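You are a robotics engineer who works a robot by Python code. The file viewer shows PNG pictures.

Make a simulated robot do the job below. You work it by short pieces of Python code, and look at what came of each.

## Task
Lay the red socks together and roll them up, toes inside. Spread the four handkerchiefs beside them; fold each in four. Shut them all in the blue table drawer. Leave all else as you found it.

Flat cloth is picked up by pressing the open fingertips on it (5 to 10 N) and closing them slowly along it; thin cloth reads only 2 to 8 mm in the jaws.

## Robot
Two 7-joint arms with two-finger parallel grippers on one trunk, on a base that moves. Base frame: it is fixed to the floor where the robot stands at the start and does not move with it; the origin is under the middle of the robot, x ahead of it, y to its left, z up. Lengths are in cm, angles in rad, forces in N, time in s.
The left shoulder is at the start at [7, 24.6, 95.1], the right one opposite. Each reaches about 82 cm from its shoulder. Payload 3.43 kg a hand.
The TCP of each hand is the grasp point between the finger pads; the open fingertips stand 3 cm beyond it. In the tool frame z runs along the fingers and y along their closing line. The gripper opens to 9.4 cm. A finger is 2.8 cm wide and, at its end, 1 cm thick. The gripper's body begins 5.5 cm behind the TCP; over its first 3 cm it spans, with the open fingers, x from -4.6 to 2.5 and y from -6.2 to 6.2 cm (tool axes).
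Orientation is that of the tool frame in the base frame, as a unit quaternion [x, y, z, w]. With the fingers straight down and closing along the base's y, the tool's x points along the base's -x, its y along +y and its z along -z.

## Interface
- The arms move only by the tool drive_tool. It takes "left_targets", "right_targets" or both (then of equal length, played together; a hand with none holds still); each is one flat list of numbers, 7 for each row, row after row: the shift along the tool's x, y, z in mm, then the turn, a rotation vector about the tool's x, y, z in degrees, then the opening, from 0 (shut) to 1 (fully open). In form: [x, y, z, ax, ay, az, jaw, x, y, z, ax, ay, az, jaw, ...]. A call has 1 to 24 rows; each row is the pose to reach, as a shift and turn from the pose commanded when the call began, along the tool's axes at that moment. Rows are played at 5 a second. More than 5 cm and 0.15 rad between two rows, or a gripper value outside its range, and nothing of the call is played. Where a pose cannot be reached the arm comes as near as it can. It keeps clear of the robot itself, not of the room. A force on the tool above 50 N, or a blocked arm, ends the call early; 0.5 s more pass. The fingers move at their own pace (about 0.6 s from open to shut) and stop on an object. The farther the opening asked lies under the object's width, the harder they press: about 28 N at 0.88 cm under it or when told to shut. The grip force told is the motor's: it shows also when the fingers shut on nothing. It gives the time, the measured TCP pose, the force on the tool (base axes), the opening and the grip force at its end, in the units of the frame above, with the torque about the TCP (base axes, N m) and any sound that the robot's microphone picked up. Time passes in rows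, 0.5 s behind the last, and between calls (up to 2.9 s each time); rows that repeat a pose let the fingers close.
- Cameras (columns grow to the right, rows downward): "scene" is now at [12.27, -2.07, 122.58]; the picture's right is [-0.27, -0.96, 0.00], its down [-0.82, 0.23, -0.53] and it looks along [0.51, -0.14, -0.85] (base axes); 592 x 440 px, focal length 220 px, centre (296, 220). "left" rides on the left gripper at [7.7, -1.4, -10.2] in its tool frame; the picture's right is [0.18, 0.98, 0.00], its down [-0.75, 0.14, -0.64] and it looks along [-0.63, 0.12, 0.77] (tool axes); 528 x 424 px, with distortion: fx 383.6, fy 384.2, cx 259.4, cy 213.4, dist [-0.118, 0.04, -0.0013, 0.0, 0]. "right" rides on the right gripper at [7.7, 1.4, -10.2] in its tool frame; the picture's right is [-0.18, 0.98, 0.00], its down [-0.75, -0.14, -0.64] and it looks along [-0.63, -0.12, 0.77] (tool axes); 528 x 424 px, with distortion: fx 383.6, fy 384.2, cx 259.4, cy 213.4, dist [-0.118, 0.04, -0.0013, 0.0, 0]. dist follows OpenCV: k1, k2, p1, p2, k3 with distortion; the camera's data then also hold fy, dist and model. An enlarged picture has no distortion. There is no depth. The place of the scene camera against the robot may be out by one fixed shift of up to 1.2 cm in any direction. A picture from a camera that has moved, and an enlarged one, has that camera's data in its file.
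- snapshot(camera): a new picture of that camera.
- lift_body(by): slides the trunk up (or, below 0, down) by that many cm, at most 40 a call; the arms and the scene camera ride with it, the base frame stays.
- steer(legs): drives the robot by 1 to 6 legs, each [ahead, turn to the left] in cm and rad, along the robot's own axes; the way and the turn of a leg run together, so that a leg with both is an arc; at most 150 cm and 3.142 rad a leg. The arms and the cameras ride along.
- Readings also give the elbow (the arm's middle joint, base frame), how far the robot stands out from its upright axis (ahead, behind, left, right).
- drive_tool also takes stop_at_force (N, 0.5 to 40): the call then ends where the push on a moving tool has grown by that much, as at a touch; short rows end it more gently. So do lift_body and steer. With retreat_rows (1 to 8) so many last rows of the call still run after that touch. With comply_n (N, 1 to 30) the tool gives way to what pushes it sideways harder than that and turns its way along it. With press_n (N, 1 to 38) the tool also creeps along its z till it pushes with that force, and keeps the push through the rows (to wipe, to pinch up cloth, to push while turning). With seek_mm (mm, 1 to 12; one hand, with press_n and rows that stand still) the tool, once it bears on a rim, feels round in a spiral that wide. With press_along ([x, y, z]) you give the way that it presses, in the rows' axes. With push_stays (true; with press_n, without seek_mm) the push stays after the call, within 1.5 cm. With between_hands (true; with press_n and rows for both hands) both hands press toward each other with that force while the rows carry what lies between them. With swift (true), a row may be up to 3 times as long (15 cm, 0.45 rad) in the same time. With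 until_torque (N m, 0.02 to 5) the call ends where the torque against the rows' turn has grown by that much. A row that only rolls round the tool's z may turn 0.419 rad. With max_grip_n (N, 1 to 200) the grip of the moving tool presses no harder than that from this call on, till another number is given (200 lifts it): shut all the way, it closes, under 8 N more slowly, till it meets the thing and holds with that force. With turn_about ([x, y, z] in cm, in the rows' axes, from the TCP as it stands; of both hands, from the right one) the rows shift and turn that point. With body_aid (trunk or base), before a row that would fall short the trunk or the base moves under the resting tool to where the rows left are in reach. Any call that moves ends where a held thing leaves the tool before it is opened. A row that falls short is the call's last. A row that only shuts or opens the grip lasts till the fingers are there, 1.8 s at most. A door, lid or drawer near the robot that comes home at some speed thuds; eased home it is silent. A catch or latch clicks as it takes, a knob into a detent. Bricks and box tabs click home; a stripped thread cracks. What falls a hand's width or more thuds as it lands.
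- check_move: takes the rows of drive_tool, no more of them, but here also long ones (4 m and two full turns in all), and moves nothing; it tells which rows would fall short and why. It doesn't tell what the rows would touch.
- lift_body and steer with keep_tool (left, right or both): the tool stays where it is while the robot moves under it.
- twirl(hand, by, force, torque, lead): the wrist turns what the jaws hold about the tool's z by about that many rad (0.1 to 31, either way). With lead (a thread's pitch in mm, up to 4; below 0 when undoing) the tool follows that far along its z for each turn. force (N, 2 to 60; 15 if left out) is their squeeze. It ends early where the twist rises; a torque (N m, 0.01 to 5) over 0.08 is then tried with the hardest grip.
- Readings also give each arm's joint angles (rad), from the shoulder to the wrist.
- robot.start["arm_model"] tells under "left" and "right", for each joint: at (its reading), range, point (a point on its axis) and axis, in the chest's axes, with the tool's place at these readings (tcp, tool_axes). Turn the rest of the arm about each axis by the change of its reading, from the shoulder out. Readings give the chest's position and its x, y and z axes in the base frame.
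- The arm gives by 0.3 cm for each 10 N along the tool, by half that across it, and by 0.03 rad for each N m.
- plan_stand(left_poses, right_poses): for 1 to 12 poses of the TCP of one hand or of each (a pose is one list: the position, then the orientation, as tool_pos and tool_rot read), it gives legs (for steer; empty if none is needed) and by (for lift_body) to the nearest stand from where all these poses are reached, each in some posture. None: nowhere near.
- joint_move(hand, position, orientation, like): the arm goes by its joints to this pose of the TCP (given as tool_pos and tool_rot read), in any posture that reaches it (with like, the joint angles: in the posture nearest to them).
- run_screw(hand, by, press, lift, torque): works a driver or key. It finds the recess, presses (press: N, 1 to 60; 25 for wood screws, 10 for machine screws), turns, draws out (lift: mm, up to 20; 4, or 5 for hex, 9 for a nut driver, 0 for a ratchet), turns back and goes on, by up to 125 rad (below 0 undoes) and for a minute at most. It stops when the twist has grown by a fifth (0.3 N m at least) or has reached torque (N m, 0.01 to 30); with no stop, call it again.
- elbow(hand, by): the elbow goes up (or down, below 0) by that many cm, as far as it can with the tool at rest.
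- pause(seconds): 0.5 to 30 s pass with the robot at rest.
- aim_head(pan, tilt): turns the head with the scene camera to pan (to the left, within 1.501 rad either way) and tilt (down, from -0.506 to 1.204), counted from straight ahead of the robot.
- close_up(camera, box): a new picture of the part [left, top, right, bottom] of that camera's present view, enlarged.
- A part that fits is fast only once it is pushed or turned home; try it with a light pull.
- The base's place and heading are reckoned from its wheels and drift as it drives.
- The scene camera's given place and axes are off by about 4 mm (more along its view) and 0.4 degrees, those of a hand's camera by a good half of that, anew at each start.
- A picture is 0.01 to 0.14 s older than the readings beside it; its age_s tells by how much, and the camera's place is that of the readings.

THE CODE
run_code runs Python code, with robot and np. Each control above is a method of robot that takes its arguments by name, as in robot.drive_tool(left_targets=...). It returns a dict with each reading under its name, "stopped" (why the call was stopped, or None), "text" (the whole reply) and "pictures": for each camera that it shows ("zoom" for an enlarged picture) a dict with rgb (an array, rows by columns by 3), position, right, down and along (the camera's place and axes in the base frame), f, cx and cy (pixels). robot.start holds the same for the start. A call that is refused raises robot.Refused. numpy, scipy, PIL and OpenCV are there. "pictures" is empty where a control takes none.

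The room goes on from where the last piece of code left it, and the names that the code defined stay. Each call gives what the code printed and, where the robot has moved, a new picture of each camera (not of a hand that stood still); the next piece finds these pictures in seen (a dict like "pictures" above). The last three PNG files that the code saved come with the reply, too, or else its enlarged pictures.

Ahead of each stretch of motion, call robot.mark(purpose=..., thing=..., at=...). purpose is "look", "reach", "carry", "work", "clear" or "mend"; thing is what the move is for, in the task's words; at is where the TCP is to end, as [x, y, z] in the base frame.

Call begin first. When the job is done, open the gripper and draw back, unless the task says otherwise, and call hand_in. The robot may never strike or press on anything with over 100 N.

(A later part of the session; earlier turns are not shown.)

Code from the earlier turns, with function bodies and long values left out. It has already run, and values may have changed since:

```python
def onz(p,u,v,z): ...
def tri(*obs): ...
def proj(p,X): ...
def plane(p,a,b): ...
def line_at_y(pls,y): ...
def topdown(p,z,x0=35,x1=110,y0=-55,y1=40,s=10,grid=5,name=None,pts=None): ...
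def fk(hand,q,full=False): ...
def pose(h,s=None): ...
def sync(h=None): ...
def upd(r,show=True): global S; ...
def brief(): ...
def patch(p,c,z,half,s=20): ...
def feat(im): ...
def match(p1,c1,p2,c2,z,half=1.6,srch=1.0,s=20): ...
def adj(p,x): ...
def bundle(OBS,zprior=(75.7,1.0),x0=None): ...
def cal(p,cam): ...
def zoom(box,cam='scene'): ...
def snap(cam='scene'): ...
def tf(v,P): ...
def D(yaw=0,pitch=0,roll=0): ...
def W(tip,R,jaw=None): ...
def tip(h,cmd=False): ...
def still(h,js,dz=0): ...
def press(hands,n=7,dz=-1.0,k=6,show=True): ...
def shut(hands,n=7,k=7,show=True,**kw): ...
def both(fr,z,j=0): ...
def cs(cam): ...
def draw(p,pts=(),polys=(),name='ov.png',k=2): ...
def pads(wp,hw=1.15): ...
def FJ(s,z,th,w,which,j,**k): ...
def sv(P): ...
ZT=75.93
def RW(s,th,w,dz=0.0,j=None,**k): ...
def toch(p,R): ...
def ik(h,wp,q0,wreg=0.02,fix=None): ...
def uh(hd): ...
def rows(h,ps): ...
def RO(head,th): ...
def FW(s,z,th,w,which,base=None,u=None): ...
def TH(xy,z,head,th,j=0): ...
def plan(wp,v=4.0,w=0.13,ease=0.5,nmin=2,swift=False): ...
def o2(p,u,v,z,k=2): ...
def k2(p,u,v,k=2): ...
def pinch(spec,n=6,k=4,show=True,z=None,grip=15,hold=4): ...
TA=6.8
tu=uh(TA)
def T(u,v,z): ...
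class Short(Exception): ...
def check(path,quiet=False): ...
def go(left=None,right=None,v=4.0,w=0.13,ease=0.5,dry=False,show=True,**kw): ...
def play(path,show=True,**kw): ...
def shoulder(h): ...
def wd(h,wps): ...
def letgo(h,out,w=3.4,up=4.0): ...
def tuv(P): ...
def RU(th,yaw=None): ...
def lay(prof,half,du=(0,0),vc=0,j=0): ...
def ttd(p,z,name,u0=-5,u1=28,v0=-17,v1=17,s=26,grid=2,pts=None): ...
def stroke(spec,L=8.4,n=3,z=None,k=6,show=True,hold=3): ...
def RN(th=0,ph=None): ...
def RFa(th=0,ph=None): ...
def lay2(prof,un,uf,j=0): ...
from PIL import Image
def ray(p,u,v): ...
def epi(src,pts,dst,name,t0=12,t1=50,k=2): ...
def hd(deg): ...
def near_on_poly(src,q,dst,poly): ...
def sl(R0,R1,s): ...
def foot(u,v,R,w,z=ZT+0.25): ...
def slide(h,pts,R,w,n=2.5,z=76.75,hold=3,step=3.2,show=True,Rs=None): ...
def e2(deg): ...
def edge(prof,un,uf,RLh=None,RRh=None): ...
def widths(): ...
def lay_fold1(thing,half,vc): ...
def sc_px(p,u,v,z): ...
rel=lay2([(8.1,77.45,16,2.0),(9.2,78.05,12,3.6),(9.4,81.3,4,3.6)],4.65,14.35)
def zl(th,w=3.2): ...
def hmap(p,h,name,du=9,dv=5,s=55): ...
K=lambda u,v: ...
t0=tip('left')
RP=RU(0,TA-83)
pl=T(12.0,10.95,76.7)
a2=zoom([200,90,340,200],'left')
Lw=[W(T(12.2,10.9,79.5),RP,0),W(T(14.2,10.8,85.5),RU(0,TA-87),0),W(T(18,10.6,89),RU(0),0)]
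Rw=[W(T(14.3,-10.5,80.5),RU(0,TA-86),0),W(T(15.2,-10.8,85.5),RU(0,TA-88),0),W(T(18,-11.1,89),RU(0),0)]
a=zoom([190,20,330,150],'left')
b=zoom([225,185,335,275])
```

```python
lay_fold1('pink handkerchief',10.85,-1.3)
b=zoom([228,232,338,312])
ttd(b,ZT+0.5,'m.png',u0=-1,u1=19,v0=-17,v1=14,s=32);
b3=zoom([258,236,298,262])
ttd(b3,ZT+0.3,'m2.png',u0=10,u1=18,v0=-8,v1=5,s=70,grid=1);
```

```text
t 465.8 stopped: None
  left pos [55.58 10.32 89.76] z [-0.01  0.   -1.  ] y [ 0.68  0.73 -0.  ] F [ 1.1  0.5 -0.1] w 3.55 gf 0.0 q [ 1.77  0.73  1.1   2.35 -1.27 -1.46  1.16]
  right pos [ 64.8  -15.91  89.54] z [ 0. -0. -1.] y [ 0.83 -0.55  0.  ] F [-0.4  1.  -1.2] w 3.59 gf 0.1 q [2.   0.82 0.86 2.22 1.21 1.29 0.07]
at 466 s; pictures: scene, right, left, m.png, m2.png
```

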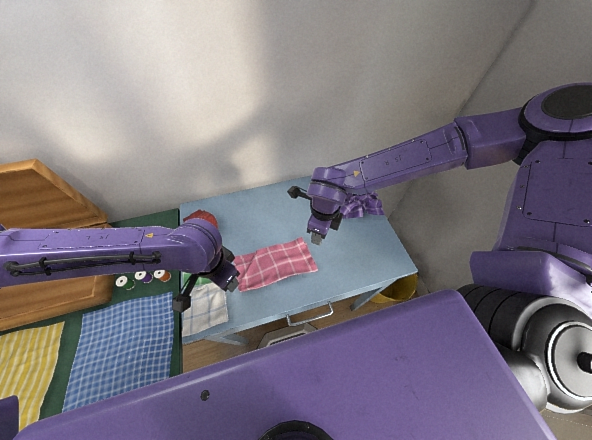

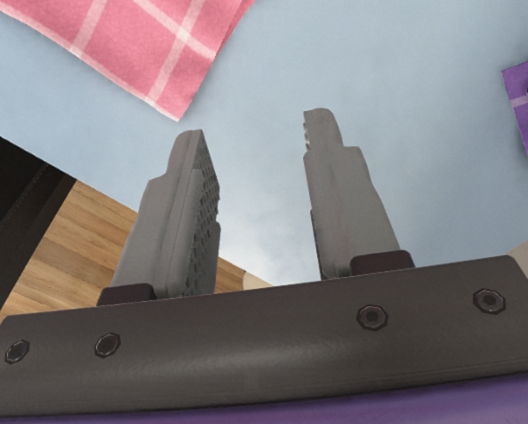

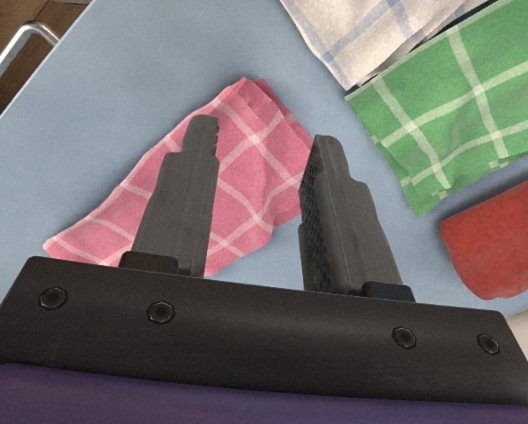

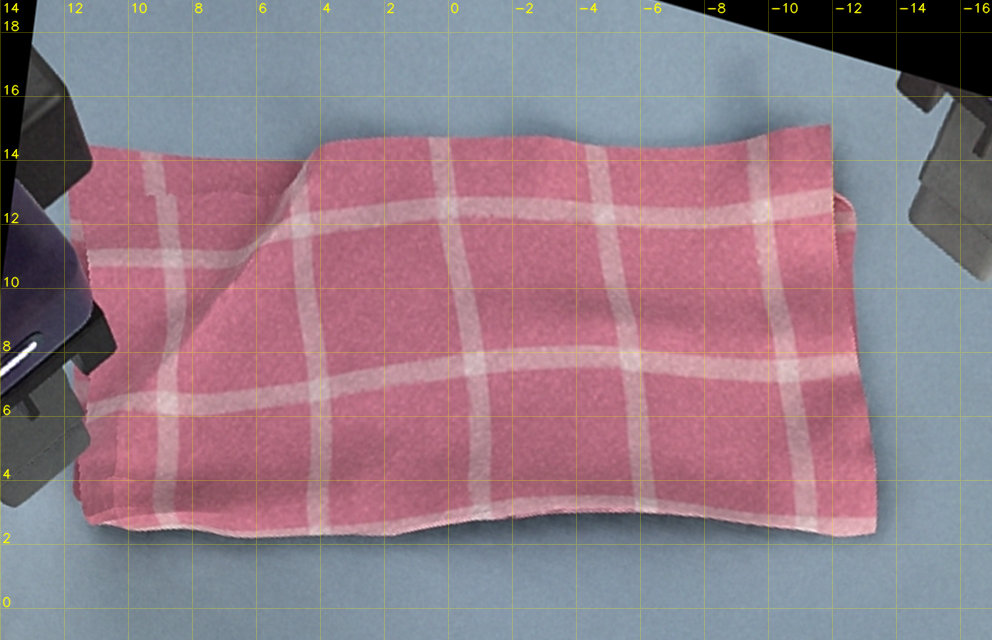

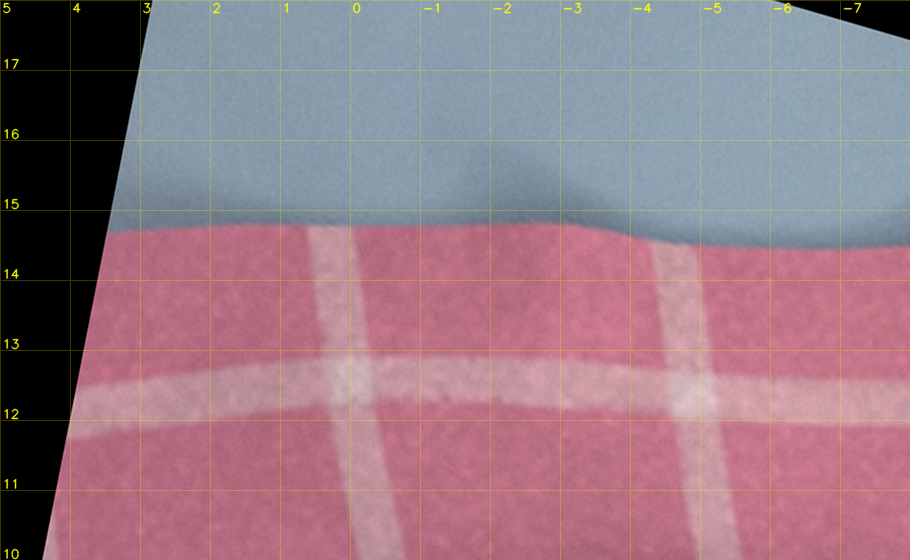

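```python
pn=T(4.15,-0.85,76.9); pf=T(13.6,0.0,79.6)
Lw=[W(T(3.6,4,82.5),D(TA-15,10),3.7/9.4),W(pn+[0,0,2],RN(),3.7/9.4),W(pn,RN(),3.7/9.4)]
Rw=[W(T(13.5,-8,84),D(TA-165,10),3.7/9.4),W(pf+[0,0,1.2],RFa(),3.7/9.4),W(pf,RFa(),3.7/9.4)]
robot.mark(purpose='reach',thing='pink handkerchief',at=list(map(float,Lw[-1][0])))
go(left=Lw,right=Rw,v=[4,3,1.5],w=0.15,show=False)
c0=zoom([60,0,528,280],'right')
pinch({'left':(pn,RN(),3.7,(0,0))},n=8,k=5,z=ZT+0.6)
if widths()[0]>0.12:
    robot.mark(purpose='work',thing='pink handkerchief',at=list(map(float,pn+[0,0,4])))
    go(left=[W(T(4.15,-0.85,78.6),RN(),0)],v=1.3)
c=zoom([100,20,440,260],'right')
Image.fromarray(c0['rgb']).resize((1056,850),Image.LANCZOS).save('c0.png')
draw(c,polys=foot(13.6,0,RFa(),3.7),name='ov.png')
```

```text
t 471.9 stopped: None
  left pos [57.57 -2.36 79.26] z [ 0.2   0.02 -0.98] y [-0.12  0.99 -0.  ] F [0.6 0.  7.9] w 0.3 gf 15.2 q [ 1.52  0.14  1.02  1.97 -1.68 -1.38  2.4 ]
  right pos [68.25 -0.34 82.04] z [-0.21 -0.03 -0.98] y [ 0.11 -0.99  0.  ] F [-0.6  1.6 -0.1] w 3.59 gf 0.0 q [1.58 0.24 1.09 1.52 1.43 1.38 0.79]
t 473.0 stopped: None
  left pos [57.61 -2.47 81.22] z [ 0.21  0.03 -0.98] y [-0.12  0.99  0.  ] F [ 0.3 -1.  -1.3] w 0.3 gf 15.1 q [ 1.57  0.14  1.04  2.01 -1.63 -1.4   2.42]
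  right pos [68.3  -0.35 82.02] z [-0.21 -0.03 -0.98] y [ 0.11 -0.99  0.  ] F [-0.3  1.4  0.2] w 3.59 gf 0.0 q [1.58 0.24 1.09 1.52 1.43 1.38 0.79]
at 473 s; pictures: scene, right, left, c0.png, ov.png
```

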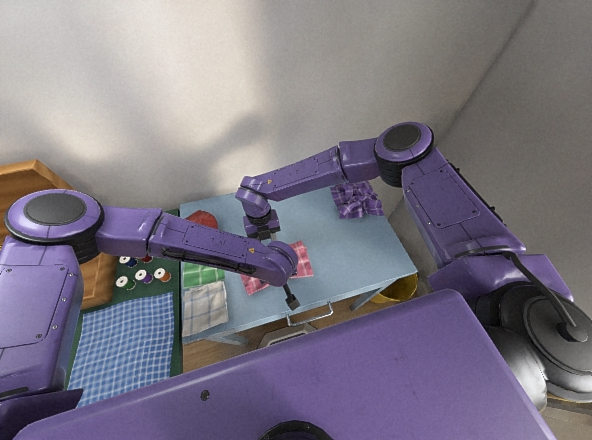

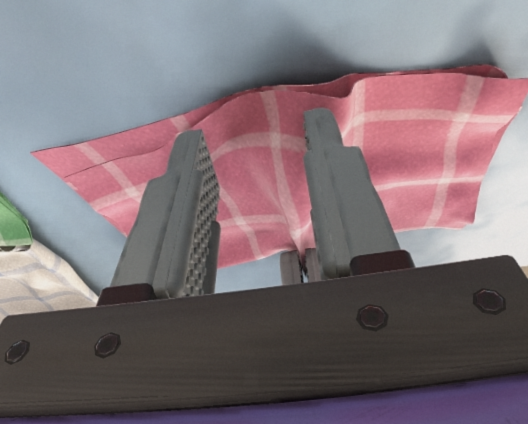

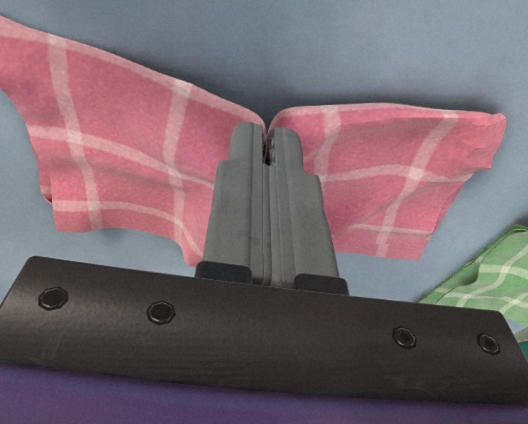

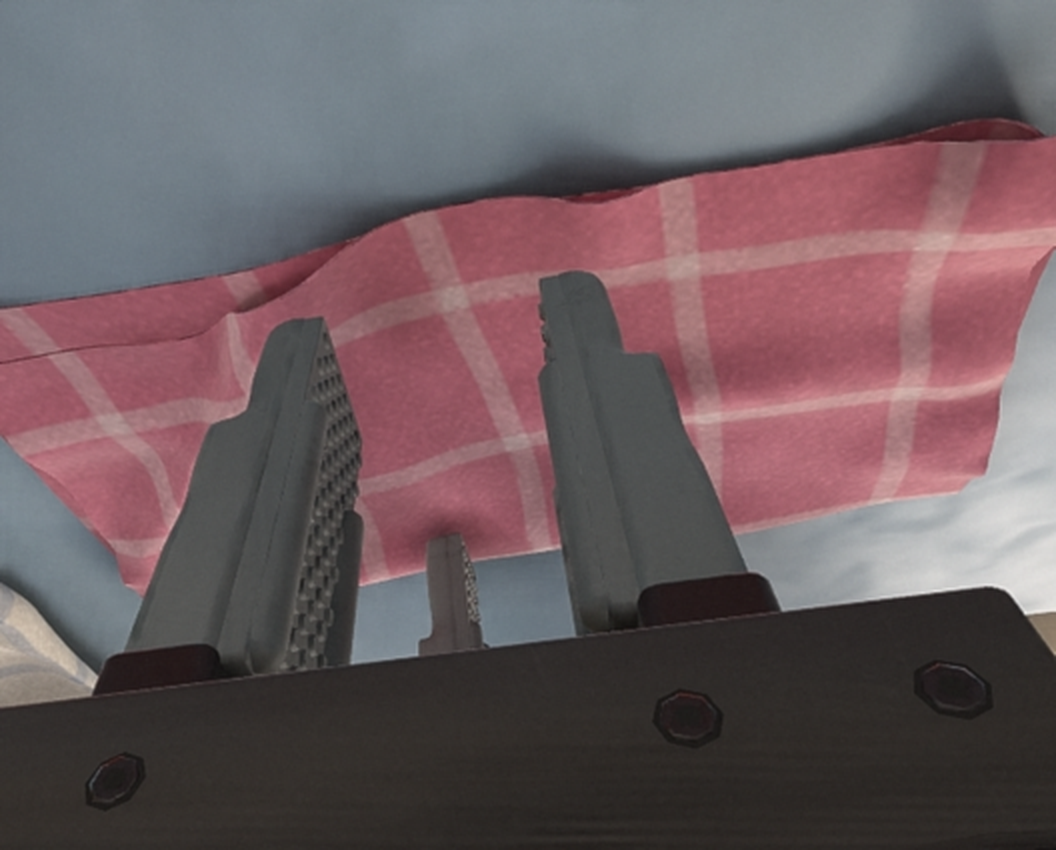

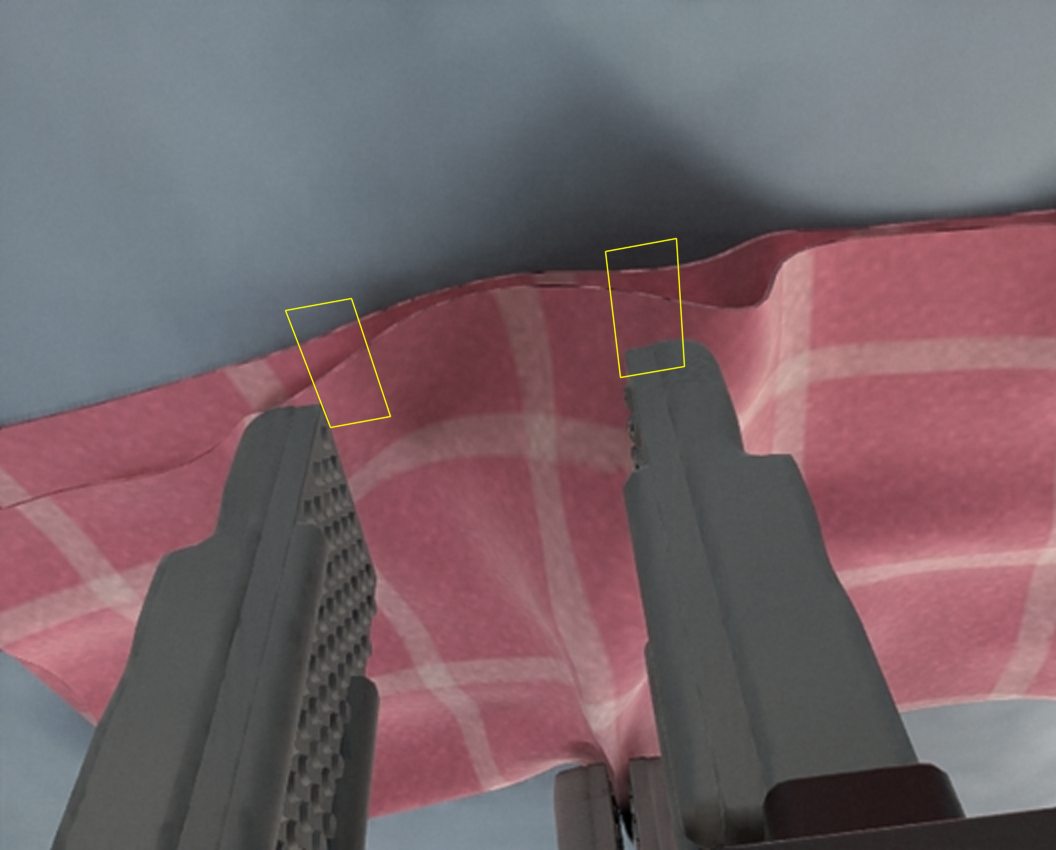

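```python
print([np.round(tuv(o2(c,*q,ZT+z_)),2) for q,z_ in [((517,290),0.6),((555,278),0.5),((250,368),0.2),((350,322),0.2),((800,232),0.2),((680,268),0.9)]])
pf=T(13.25,-0.6,76.9)
robot.mark(purpose='reach',thing='pink handkerchief',at=list(map(float,pf+[0,0,2.5])))
go(right=[W(pf+[0,0,1.2],RFa(),3.7/9.4),W(pf,RFa(),3.7/9.4)],v=1.5,show=False)
pinch({'right':(pf,RFa(),3.7,(0,0))},n=9,k=6,z=ZT+0.6)
c=zoom([110,30,430,260],'right')
Image.fromarray(c['rgb']).resize((1056,850),Image.LANCZOS).save('c.png')
c2=zoom([210,90,300,170],'right')
Image.fromarray(np.clip((c2['rgb']/255.)**0.7*255,0,255).astype(np.uint8)).resize((792,638),Image.LANCZOS).save('c2.png')
```

```text
[array([14.61, -0.54, 76.53]), array([14.62, -1.1 , 76.43]), array([13.83,  3.73, 76.13]), array([14.31,  2.  , 76.13]), array([14.43, -4.58, 76.13]), array([14.69, -2.81, 76.83])]
t 477.6 stopped: None
  left pos [57.56 -2.43 81.23] z [ 0.21  0.03 -0.98] y [-0.12  0.99  0.  ] F [ 0.2 -0.8 -1.2] w 0.3 gf 15.0 q [ 1.57  0.14  1.04  2.01 -1.63 -1.4   2.42]
  right pos [67.99 -0.94 79.17] z [-0.2  -0.03 -0.98] y [ 0.11 -0.99  0.  ] F [-0.9  1.4 11.3] w 0.22 gf 14.4 q [1.52 0.24 1.07 1.5  1.41 1.33 0.8 ]
at 478 s; pictures: scene, right, c.png, c2.png
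```

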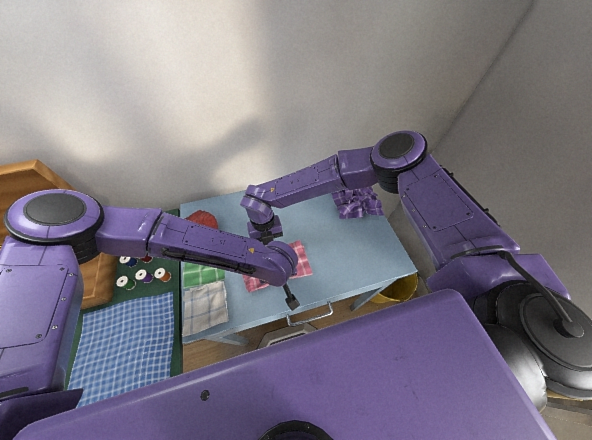

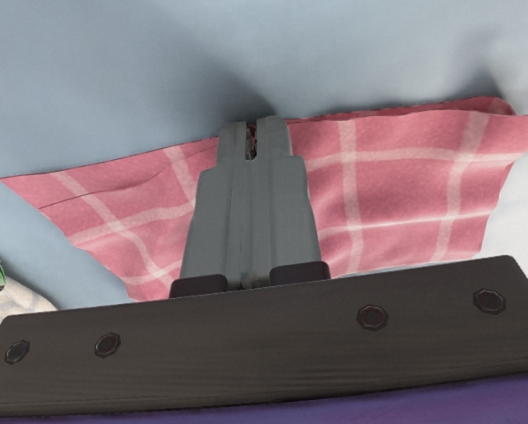

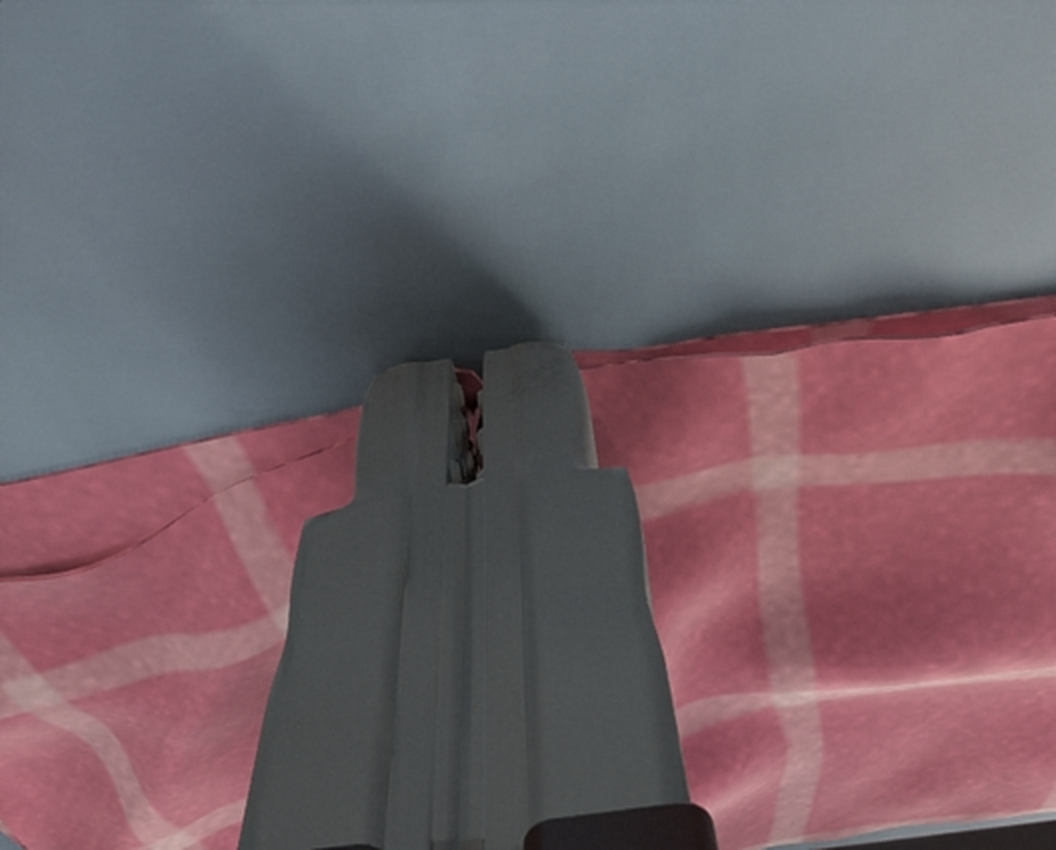

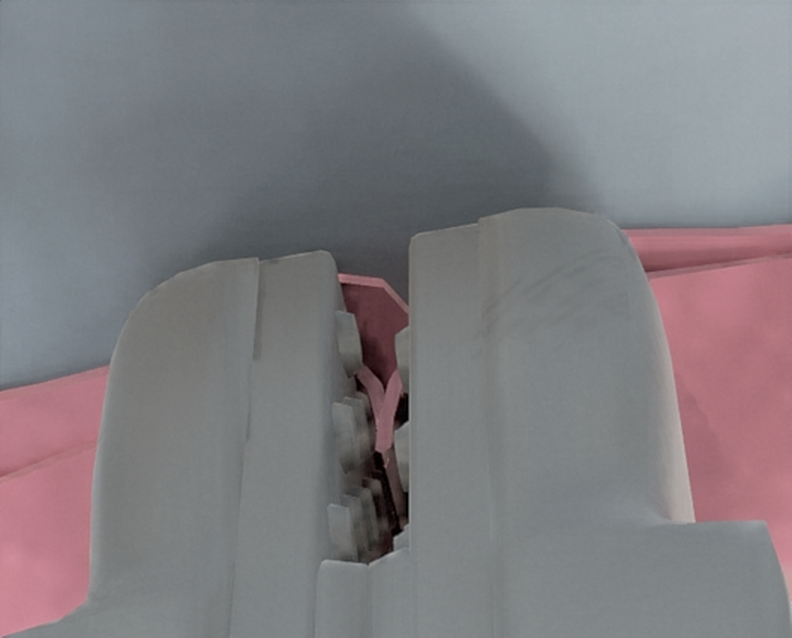

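```python
robot.mark(purpose='work',thing='pink handkerchief',at=list(map(float,T(13.25,-0.6,82.5))))
go(left=[W(T(4.15,-0.85,79.6),RN(),0)],right=[W(T(13.25,-0.6,79.6),RFa(),0)],v=1.2)
c=zoom([110,10,430,240],'right')
Image.fromarray(c['rgb']).resize((1056,850),Image.LANCZOS).save('c.png')
```

```text
t 479.0 stopped: None
  left pos [57.62 -2.44 82.24] z [ 0.21  0.03 -0.98] y [-0.12  0.99  0.  ] F [ 0.3 -1.1 -0.8] w 0.3 gf 14.5 q [ 1.59  0.15  1.07  2.03 -1.59 -1.43  2.42]
  right pos [67.83 -1.04 82.07] z [-0.21 -0.03 -0.98] y [ 0.12 -0.99 -0.  ] F [-0.5  1.  -0.5] w 0.22 gf 14.3 q [1.58 0.27 1.09 1.56 1.43 1.38 0.79]
at 479 s; pictures: scene, right, left, c.png
```

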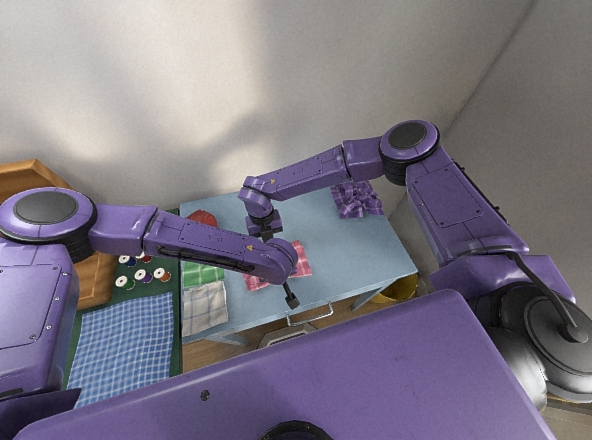

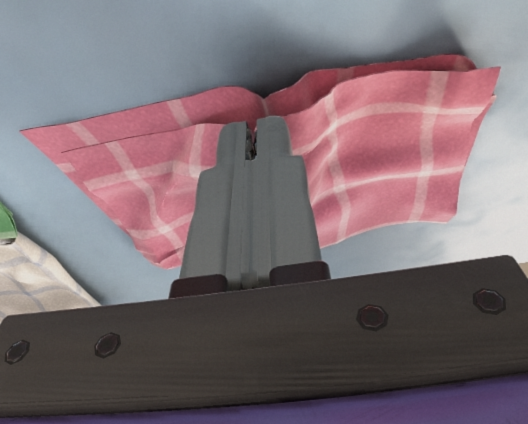

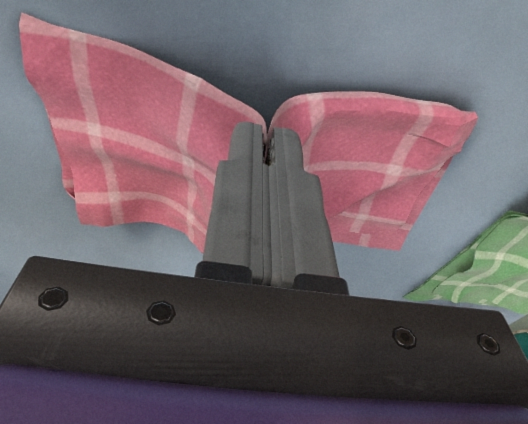

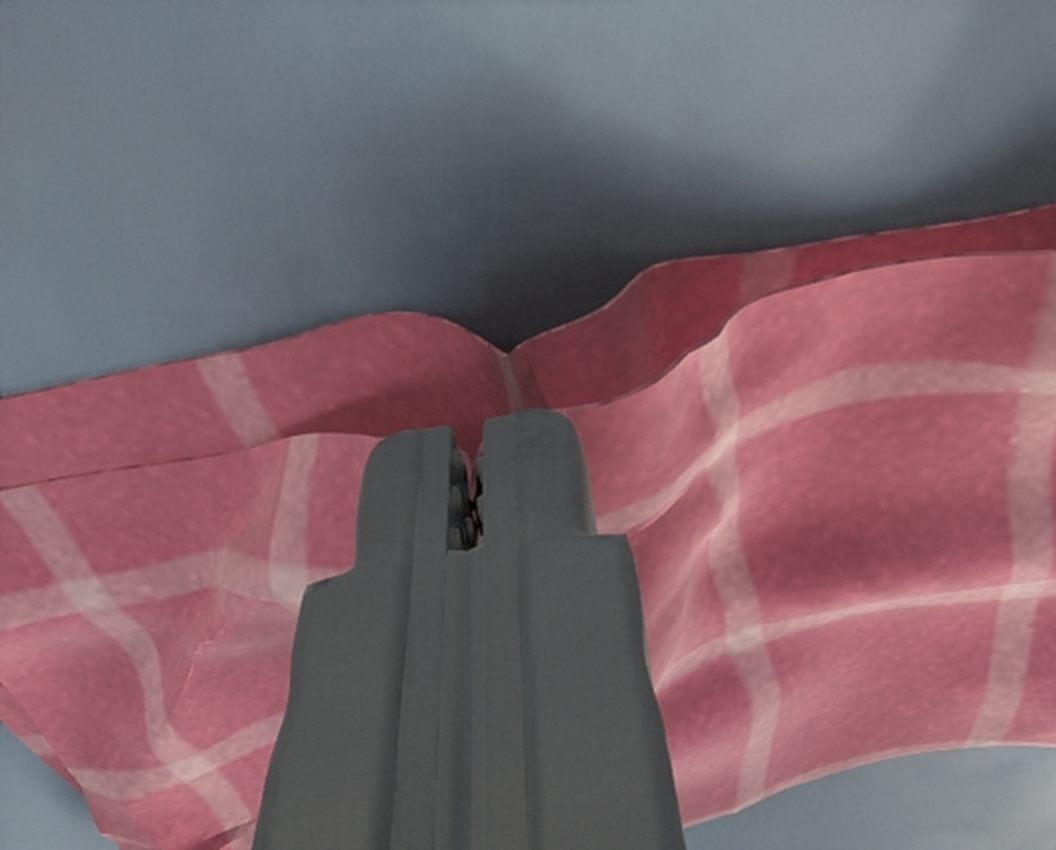

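```python
for q,z_ in [((400,312),0.2),((650,268),0.2),((218,355),0.15),((770,252),0.15),((508,352),0.8),((508,352),1.4),((508,352),2.0)]: print(q,np.round(tuv(o2(c,*q,ZT+z_)),2))
```

```text
(400, 312) [14.33  0.39 76.13]
(650, 268) [14.32 -2.99 76.13]
(218, 355) [14.13  3.03 76.08]
(770, 252) [14.21 -4.56 76.08]
(508, 352) [13.84 -0.98 76.73]
(508, 352) [14.26 -1.02 77.33]
(508, 352) [14.69 -1.07 77.93]
at 479 s; pictures: none, as the robot has not moved
```

```python
robot.mark(purpose='mend',thing='pink handkerchief',at=list(map(float,T(13.7,-1.1,79.3))))
go(right=[W(T(11.8,-1.1,77.5),RFa(),0)],left=[W(T(4.15,-0.85,78.8),RN(),0)],v=1.2,show=False)
go(right=[W(T(11.8,-1.1,77.7),RFa(),2/9.4),W(T(11.9,-1.1,78.1),RFa(),3.8/9.4),W(T(13.2,-1.1,78.2),RFa(),3.8/9.4)],v=0.7)
c=zoom([130,30,400,230],'right')
draw(c,polys=foot(13.2,-1.1,RFa(),3.8),name='ov.png')
```

```text
t 481.7 stopped: None
  left pos [57.62 -2.39 81.42] z [ 0.21  0.03 -0.98] y [-0.12  0.99  0.  ] F [ 0.2 -1.4 -0.9] w 0.3 gf 14.3 q [ 1.57  0.15  1.05  2.02 -1.62 -1.41  2.42]
  right pos [67.87 -1.51 80.62] z [-0.22 -0.03 -0.98] y [ 0.12 -0.99  0.  ] F [-1.1  1.5 -1. ] w 3.85 gf 0.1 q [1.56 0.27 1.07 1.55 1.42 1.36 0.78]
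at 482 s; pictures: scene, right, left, ov.png
```

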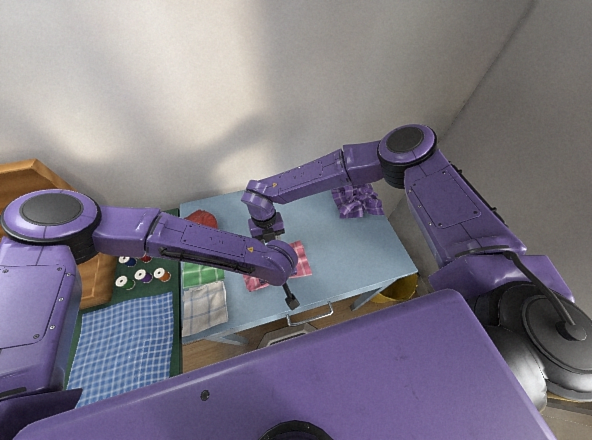

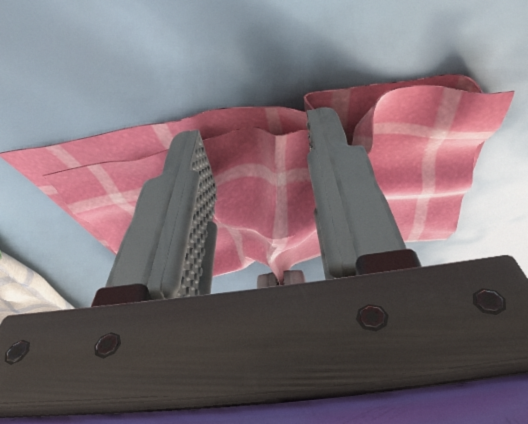

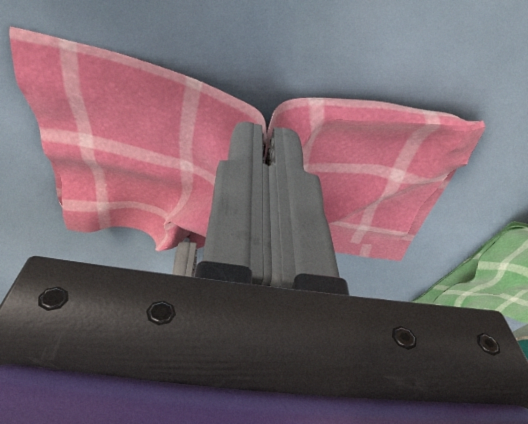

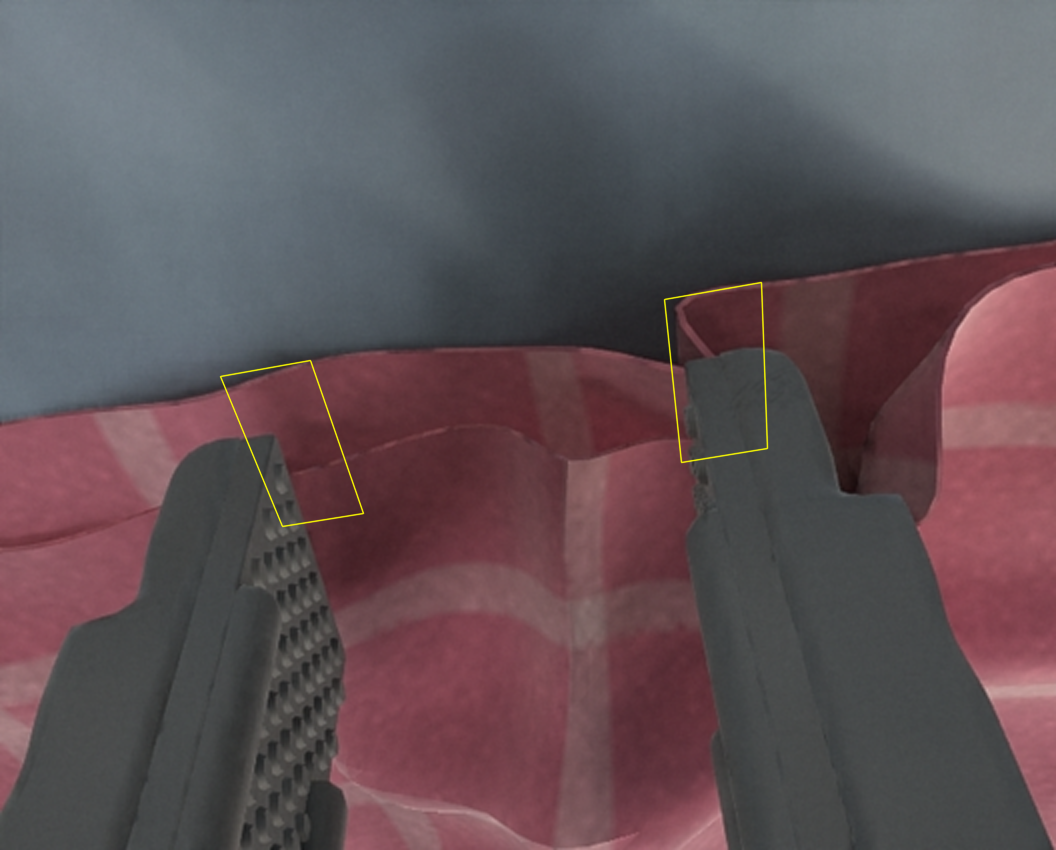

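```python
robot.mark(purpose='mend',thing='pink handkerchief',at=list(map(float,T(13.6,-1.4,80.3))))
go(right=[W(T(13.3,-1.7,79.3),RFa(),5/9.4),W(T(13.15,-2.3,79.0),RFa(),6.4/9.4),W(T(13.15,-2.3,76.95),RFa(),6.4/9.4)],v=1.2,show=False)
ps=[W(T(13.15,-2.3,76.55-0.01*i),RFa(),6.4/9.4) for i in range(3)]+[W(T(13.15,-2.3-1.0*s,76.5),RFa(),(6.4+2.0*s)/9.4) for s in (0.33,0.66,1.0,1.0)]
play({'right':ps},False,press_n=3.5)
go(right=[W(T(13.3,-3.3,78.0),RFa(),8.4/9.4),W(T(13.3,-1.5,78.6),RFa(),3.8/9.4)],v=0.8)
c=zoom([130,30,400,230],'right')
draw(c,polys=foot(13.2,-1.4,RFa(),3.8),name='ov.png')
```

```text
t 487.2 stopped: None
  left pos [57.61 -2.39 81.42] z [ 0.21  0.03 -0.98] y [-0.12  0.99  0.  ] F [ 0.3 -1.  -0.7] w 0.3 gf 14.9 q [ 1.57  0.15  1.05  2.02 -1.62 -1.41  2.42]
  right pos [68.02 -1.95 81.39] z [-0.21 -0.03 -0.98] y [ 0.11 -0.99  0.  ] F [-0.3  1.2 -0.8] w 3.77 gf 0.1 q [1.58 0.29 1.08 1.57 1.42 1.36 0.79]
at 487 s; pictures: scene, right, ov.png
```

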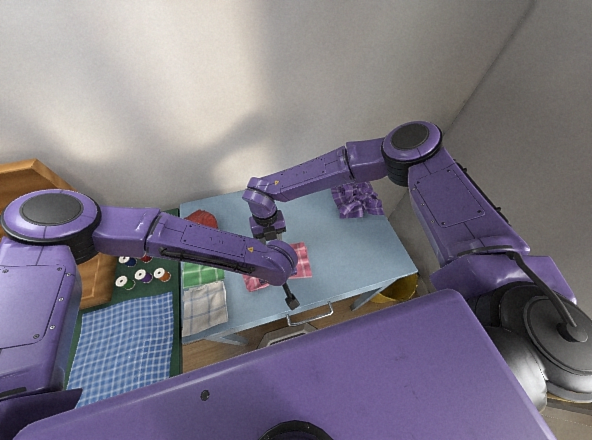

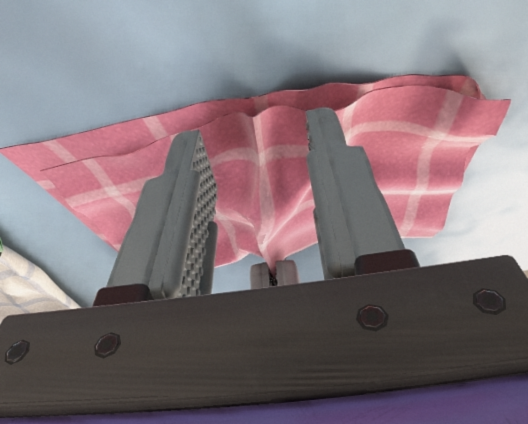

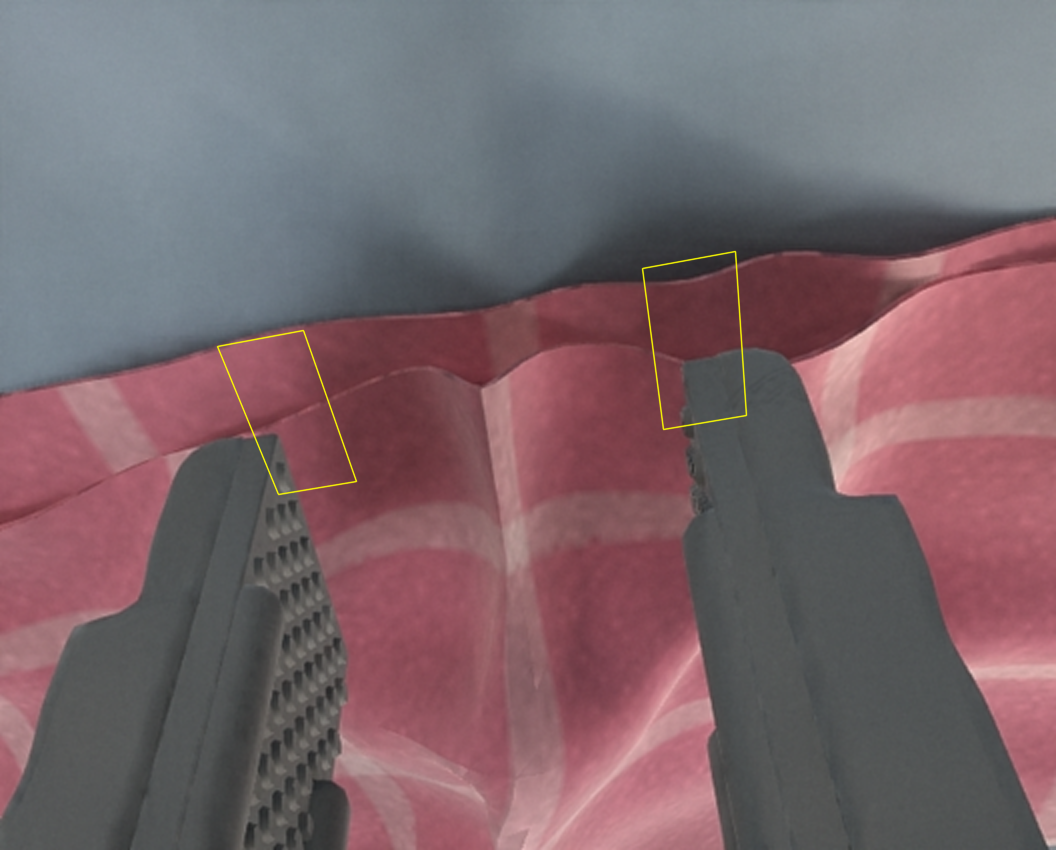

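```python
pf=T(13.15,-1.55,76.9)
robot.mark(purpose='reach',thing='pink handkerchief',at=list(map(float,pf+[0,0,2.5])))
go(right=[W(pf,RFa(),3.8/9.4)],v=1.5,show=False)
pinch({'right':(pf,RFa(),3.8,(0,0))},n=9,k=6,z=ZT+0.6)
c=zoom([110,30,430,260],'right')
Image.fromarray(c['rgb']).resize((792,638),Image.LANCZOS).save('c.png')
c2=zoom([210,90,300,170],'right')
Image.fromarray(np.clip((c2['rgb']/255.)**0.7*255,0,255).astype(np.uint8)).resize((792,638),Image.LANCZOS).save('c2.png')
```

```text
t 492.7 stopped: None
  left pos [57.56 -2.44 81.37] z [ 0.21  0.03 -0.98] y [-0.12  0.99  0.  ] F [ 0.1 -0.6 -0.5] w 0.3 gf 14.6 q [ 1.57  0.15  1.05  2.01 -1.62 -1.41  2.42]
  right pos [67.8  -1.99 79.17] z [-0.2  -0.02 -0.98] y [ 0.12 -0.99 -0.01] F [-0.5  0.5  9.4] w 0.3 gf 14.4 q [1.53 0.28 1.07 1.54 1.4  1.32 0.8 ]
at 493 s; pictures: scene, right, c.png, c2.png
```

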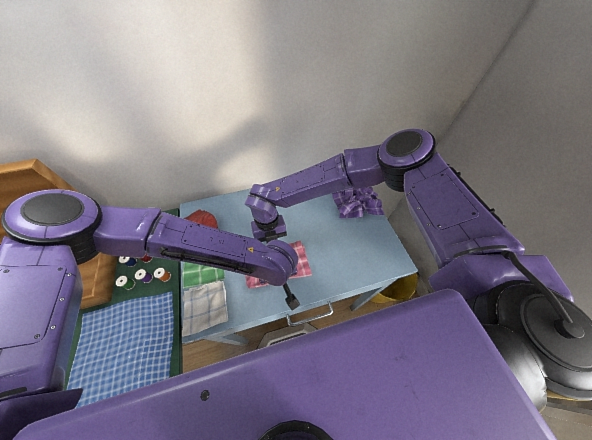

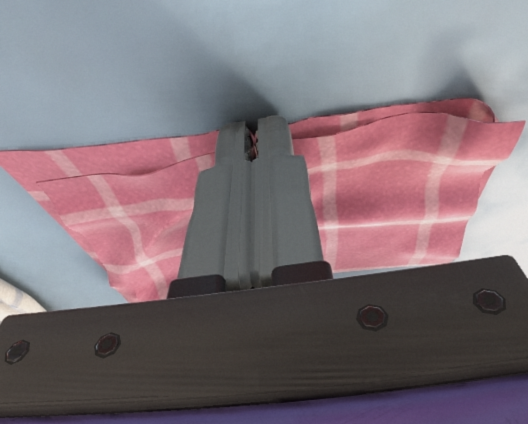

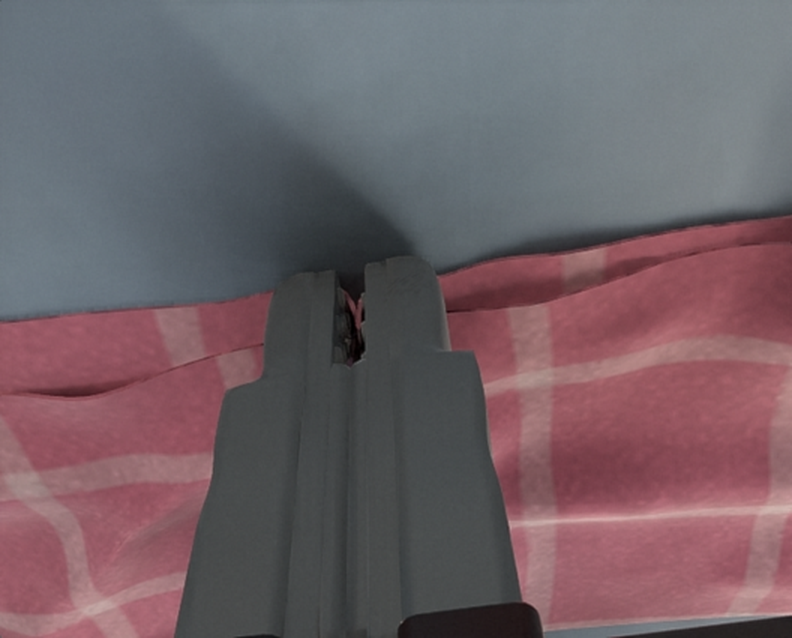

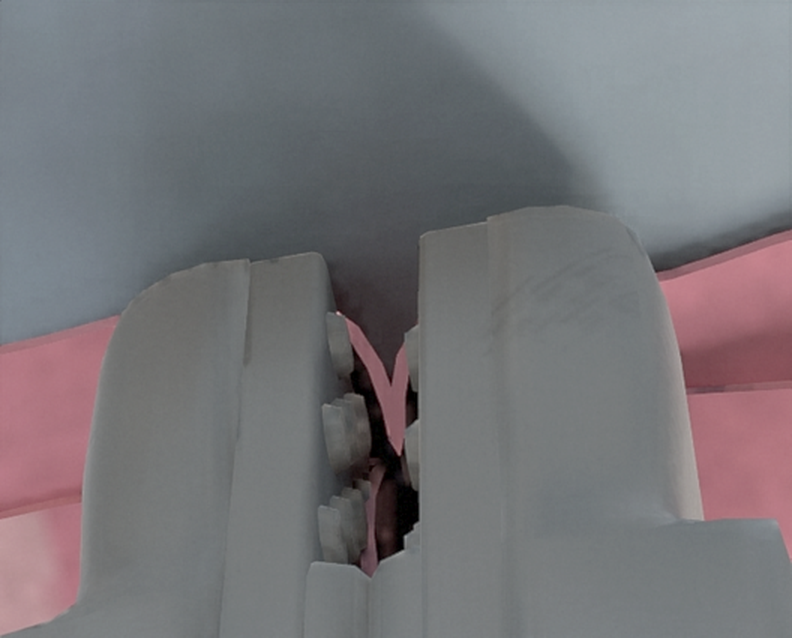

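```python
robot.mark(purpose='work',thing='pink handkerchief',at=list(map(float,T(4.15,2,91.8))))
Lw=[W(T(4.15,-0.9,80),RN(),0),W(T(4.15,-1.0,85.5),RN(),0),W(T(4.15,-0.3,88.5),RN(),0),W(T(4.15,2,89),RN(),0)]
Rw=[W(T(13.2,-1.4,79.5),RFa(),0),W(T(13.35,-1.1,85.5),RFa(),0),W(T(13.45,-0.3,88.5),RFa(),0),W(T(13.45,2,89),RFa(),0)]
go(left=Lw,right=Rw,v=[2,3,3,2.5])
c=zoom([150,0,370,170],'right'); a=zoom([150,0,370,170],'left')
for p,n in ((c,'c.png'),(a,'a.png')):
    Image.fromarray(p['rgb']).resize((792,638),Image.LANCZOS).save(n)
```

```text
t 494.7 stopped: None
  left pos [57.28  0.34 91.6 ] z [ 0.21  0.03 -0.98] y [-0.12  0.99  0.  ] F [ 0.3 -1.4 -0.2] w 0.3 gf 14.9 q [ 1.8   0.31  1.19  2.23 -1.35 -1.51  2.39]
  right pos [67.74  1.7  91.51] z [-0.21 -0.03 -0.98] y [ 0.12 -0.99  0.01] F [-0.6  1.2 -0.5] w 0.3 gf 14.6 q [1.74 0.24 1.18 1.6  1.5  1.54 0.78]
at 496 s; pictures: scene, right, left, c.png, a.png
```

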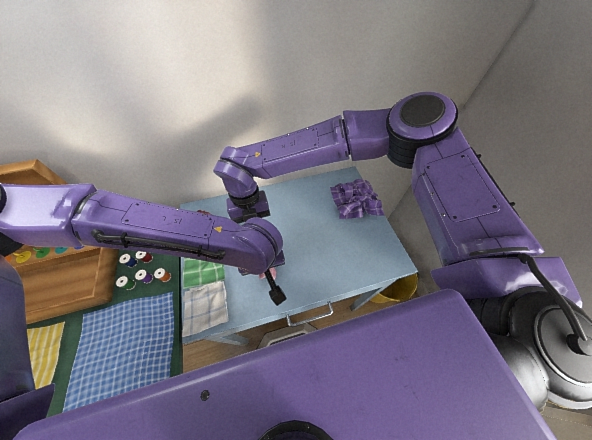

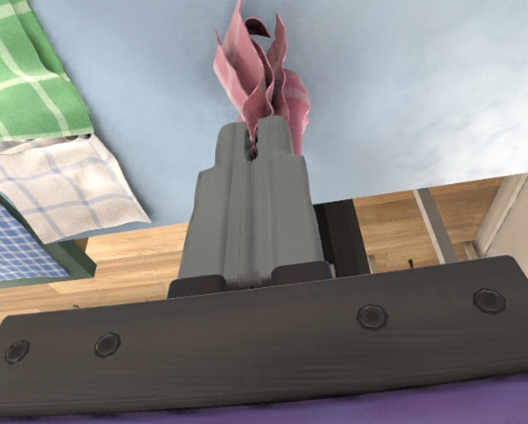

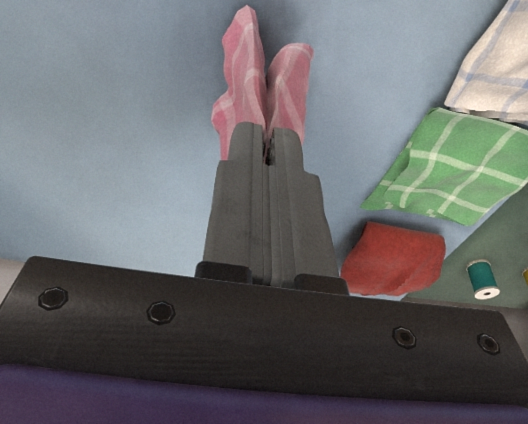

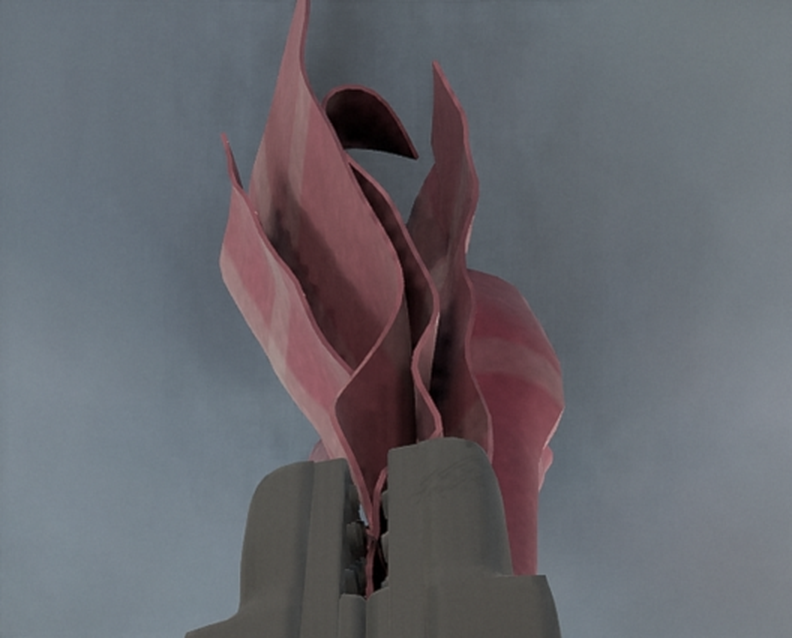

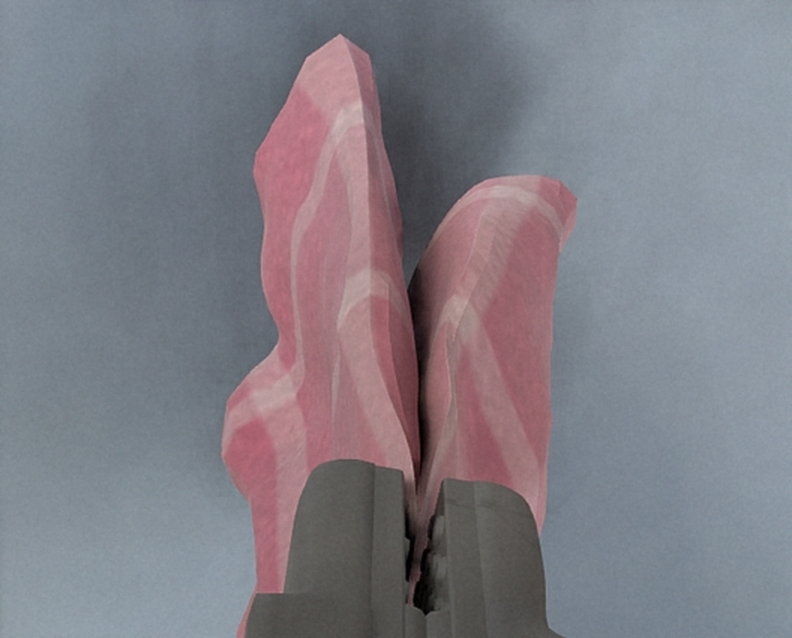

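```python
prof=[(0.6,87.0,-5),(-3.3,84.6,-10),(-7.8,80.8,-15),(-10.6,78.2,-20),(-11.8,77.1,-23)]
robot.mark(purpose='work',thing='pink handkerchief',at=list(map(float,T(4.15,-12.9,79.8))))
go(**lay2(prof,4.15,13.45),v=[2.5,3,3,2.5,1.5],show=False)
rel=lay2([(-12.1,77.45,-21,2.0),(-13.2,78.05,-17,3.6),(-13.4,81.3,-8,3.6)],4.15,13.45)
rel['left']+=[W(T(5,7,86),D(TA-45,3),3.4/9.4)]
rel['right']+=[W(T(11,-17,84),D(TA-135,5),5.8/9.4)]
robot.mark(purpose='clear',thing='pink handkerchief',at=list(map(float,rel['left'][-1][0])))
go(**rel,v=[1,1,2.5,4.3],w=0.15)
b=zoom([258,222,338,297])
ttd(b,ZT+0.6,'m.png',u0=-1,u1=19,v0=-18,v1=6,s=38);
```

```text
9 rows: left hand would fall short: row 9 (row 9: the arm would meet the robot's body; short by 0.8 cm and 0.017 rad; the last pose is in reach with the trunk moved by -10.0 cm; with body_aid the robot looks for a place from which the rows are in reach)
Traceback (most recent call last):
  File "code176", line 3, in <module>
    go(**lay2(prof,4.15,13.45),v=[2.5,3,3,2.5,1.5],show=False)
    ~~^^^^^^^^^^^^^^^^^^^^^^^^^^^^^^^^^^^^^^^^^^^^^^^^^^^^^^^^
  File "code56", line 13, in go
    if not check(path,True)['ok']: raise Short('path not in reach')
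                                   ^^^^^^^^^^^^^^^^^^^^^^^^^^^^^^^^
Short: path not in reach
at 496 s; pictures: scene
```

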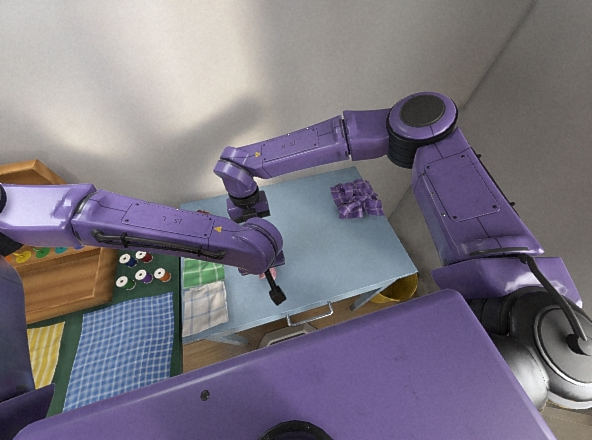

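```python
prof=[(0.9,87.0,-5),(-2.5,84.6,-10),(-6.4,80.8,-15),(-8.8,78.2,-19),(-9.8,77.1,-21)]
rel=lay2([(-10.1,77.45,-19,2.0),(-11.2,78.05,-14,3.6),(-11.4,81.3,-6,3.6)],4.4,13.7)
robot.mark(purpose='work',thing='pink handkerchief',at=list(map(float,T(4.4,-10.9,79.8))))
go(**lay2(prof,4.4,13.7),v=[2.5,3,3,2.5,1.5],show=False)
rel['left']+=[W(T(5,8,86),D(TA-45,3),3.4/9.4)]
rel['right']+=[W(T(11,-15.5,84),D(TA-135,5),5.8/9.4)]
robot.mark(purpose='clear',thing='pink handkerchief',at=list(map(float,rel['left'][-1][0])))
go(**rel,v=[1,1,2.5,4.3],w=0.15)
b=zoom([254,222,334,297])
ttd(b,ZT+0.6,'m.png',u0=-1,u1=19,v0=-16,v1=8,s=38);
```

```text
t 500.8 stopped: None
  left pos [57.91  6.59 88.68] z [ 0.04 -0.03 -1.  ] y [ 0.62  0.79 -0.  ] F [ 0.8 -0.5 -0.3] w 3.29 gf 0.0 q [ 1.47  0.67  1.35  2.24 -1.36 -1.64  1.32]
  right pos [ 66.95 -15.9   86.67] z [-0.06 -0.07 -1.  ] y [ 0.79 -0.61 -0.  ] F [-1.   1.8 -0.5] w 5.88 gf 0.1 q [1.86 0.74 0.91 2.06 1.22 1.36 0.05]
at 501 s; pictures: scene, right, left, m.png
```

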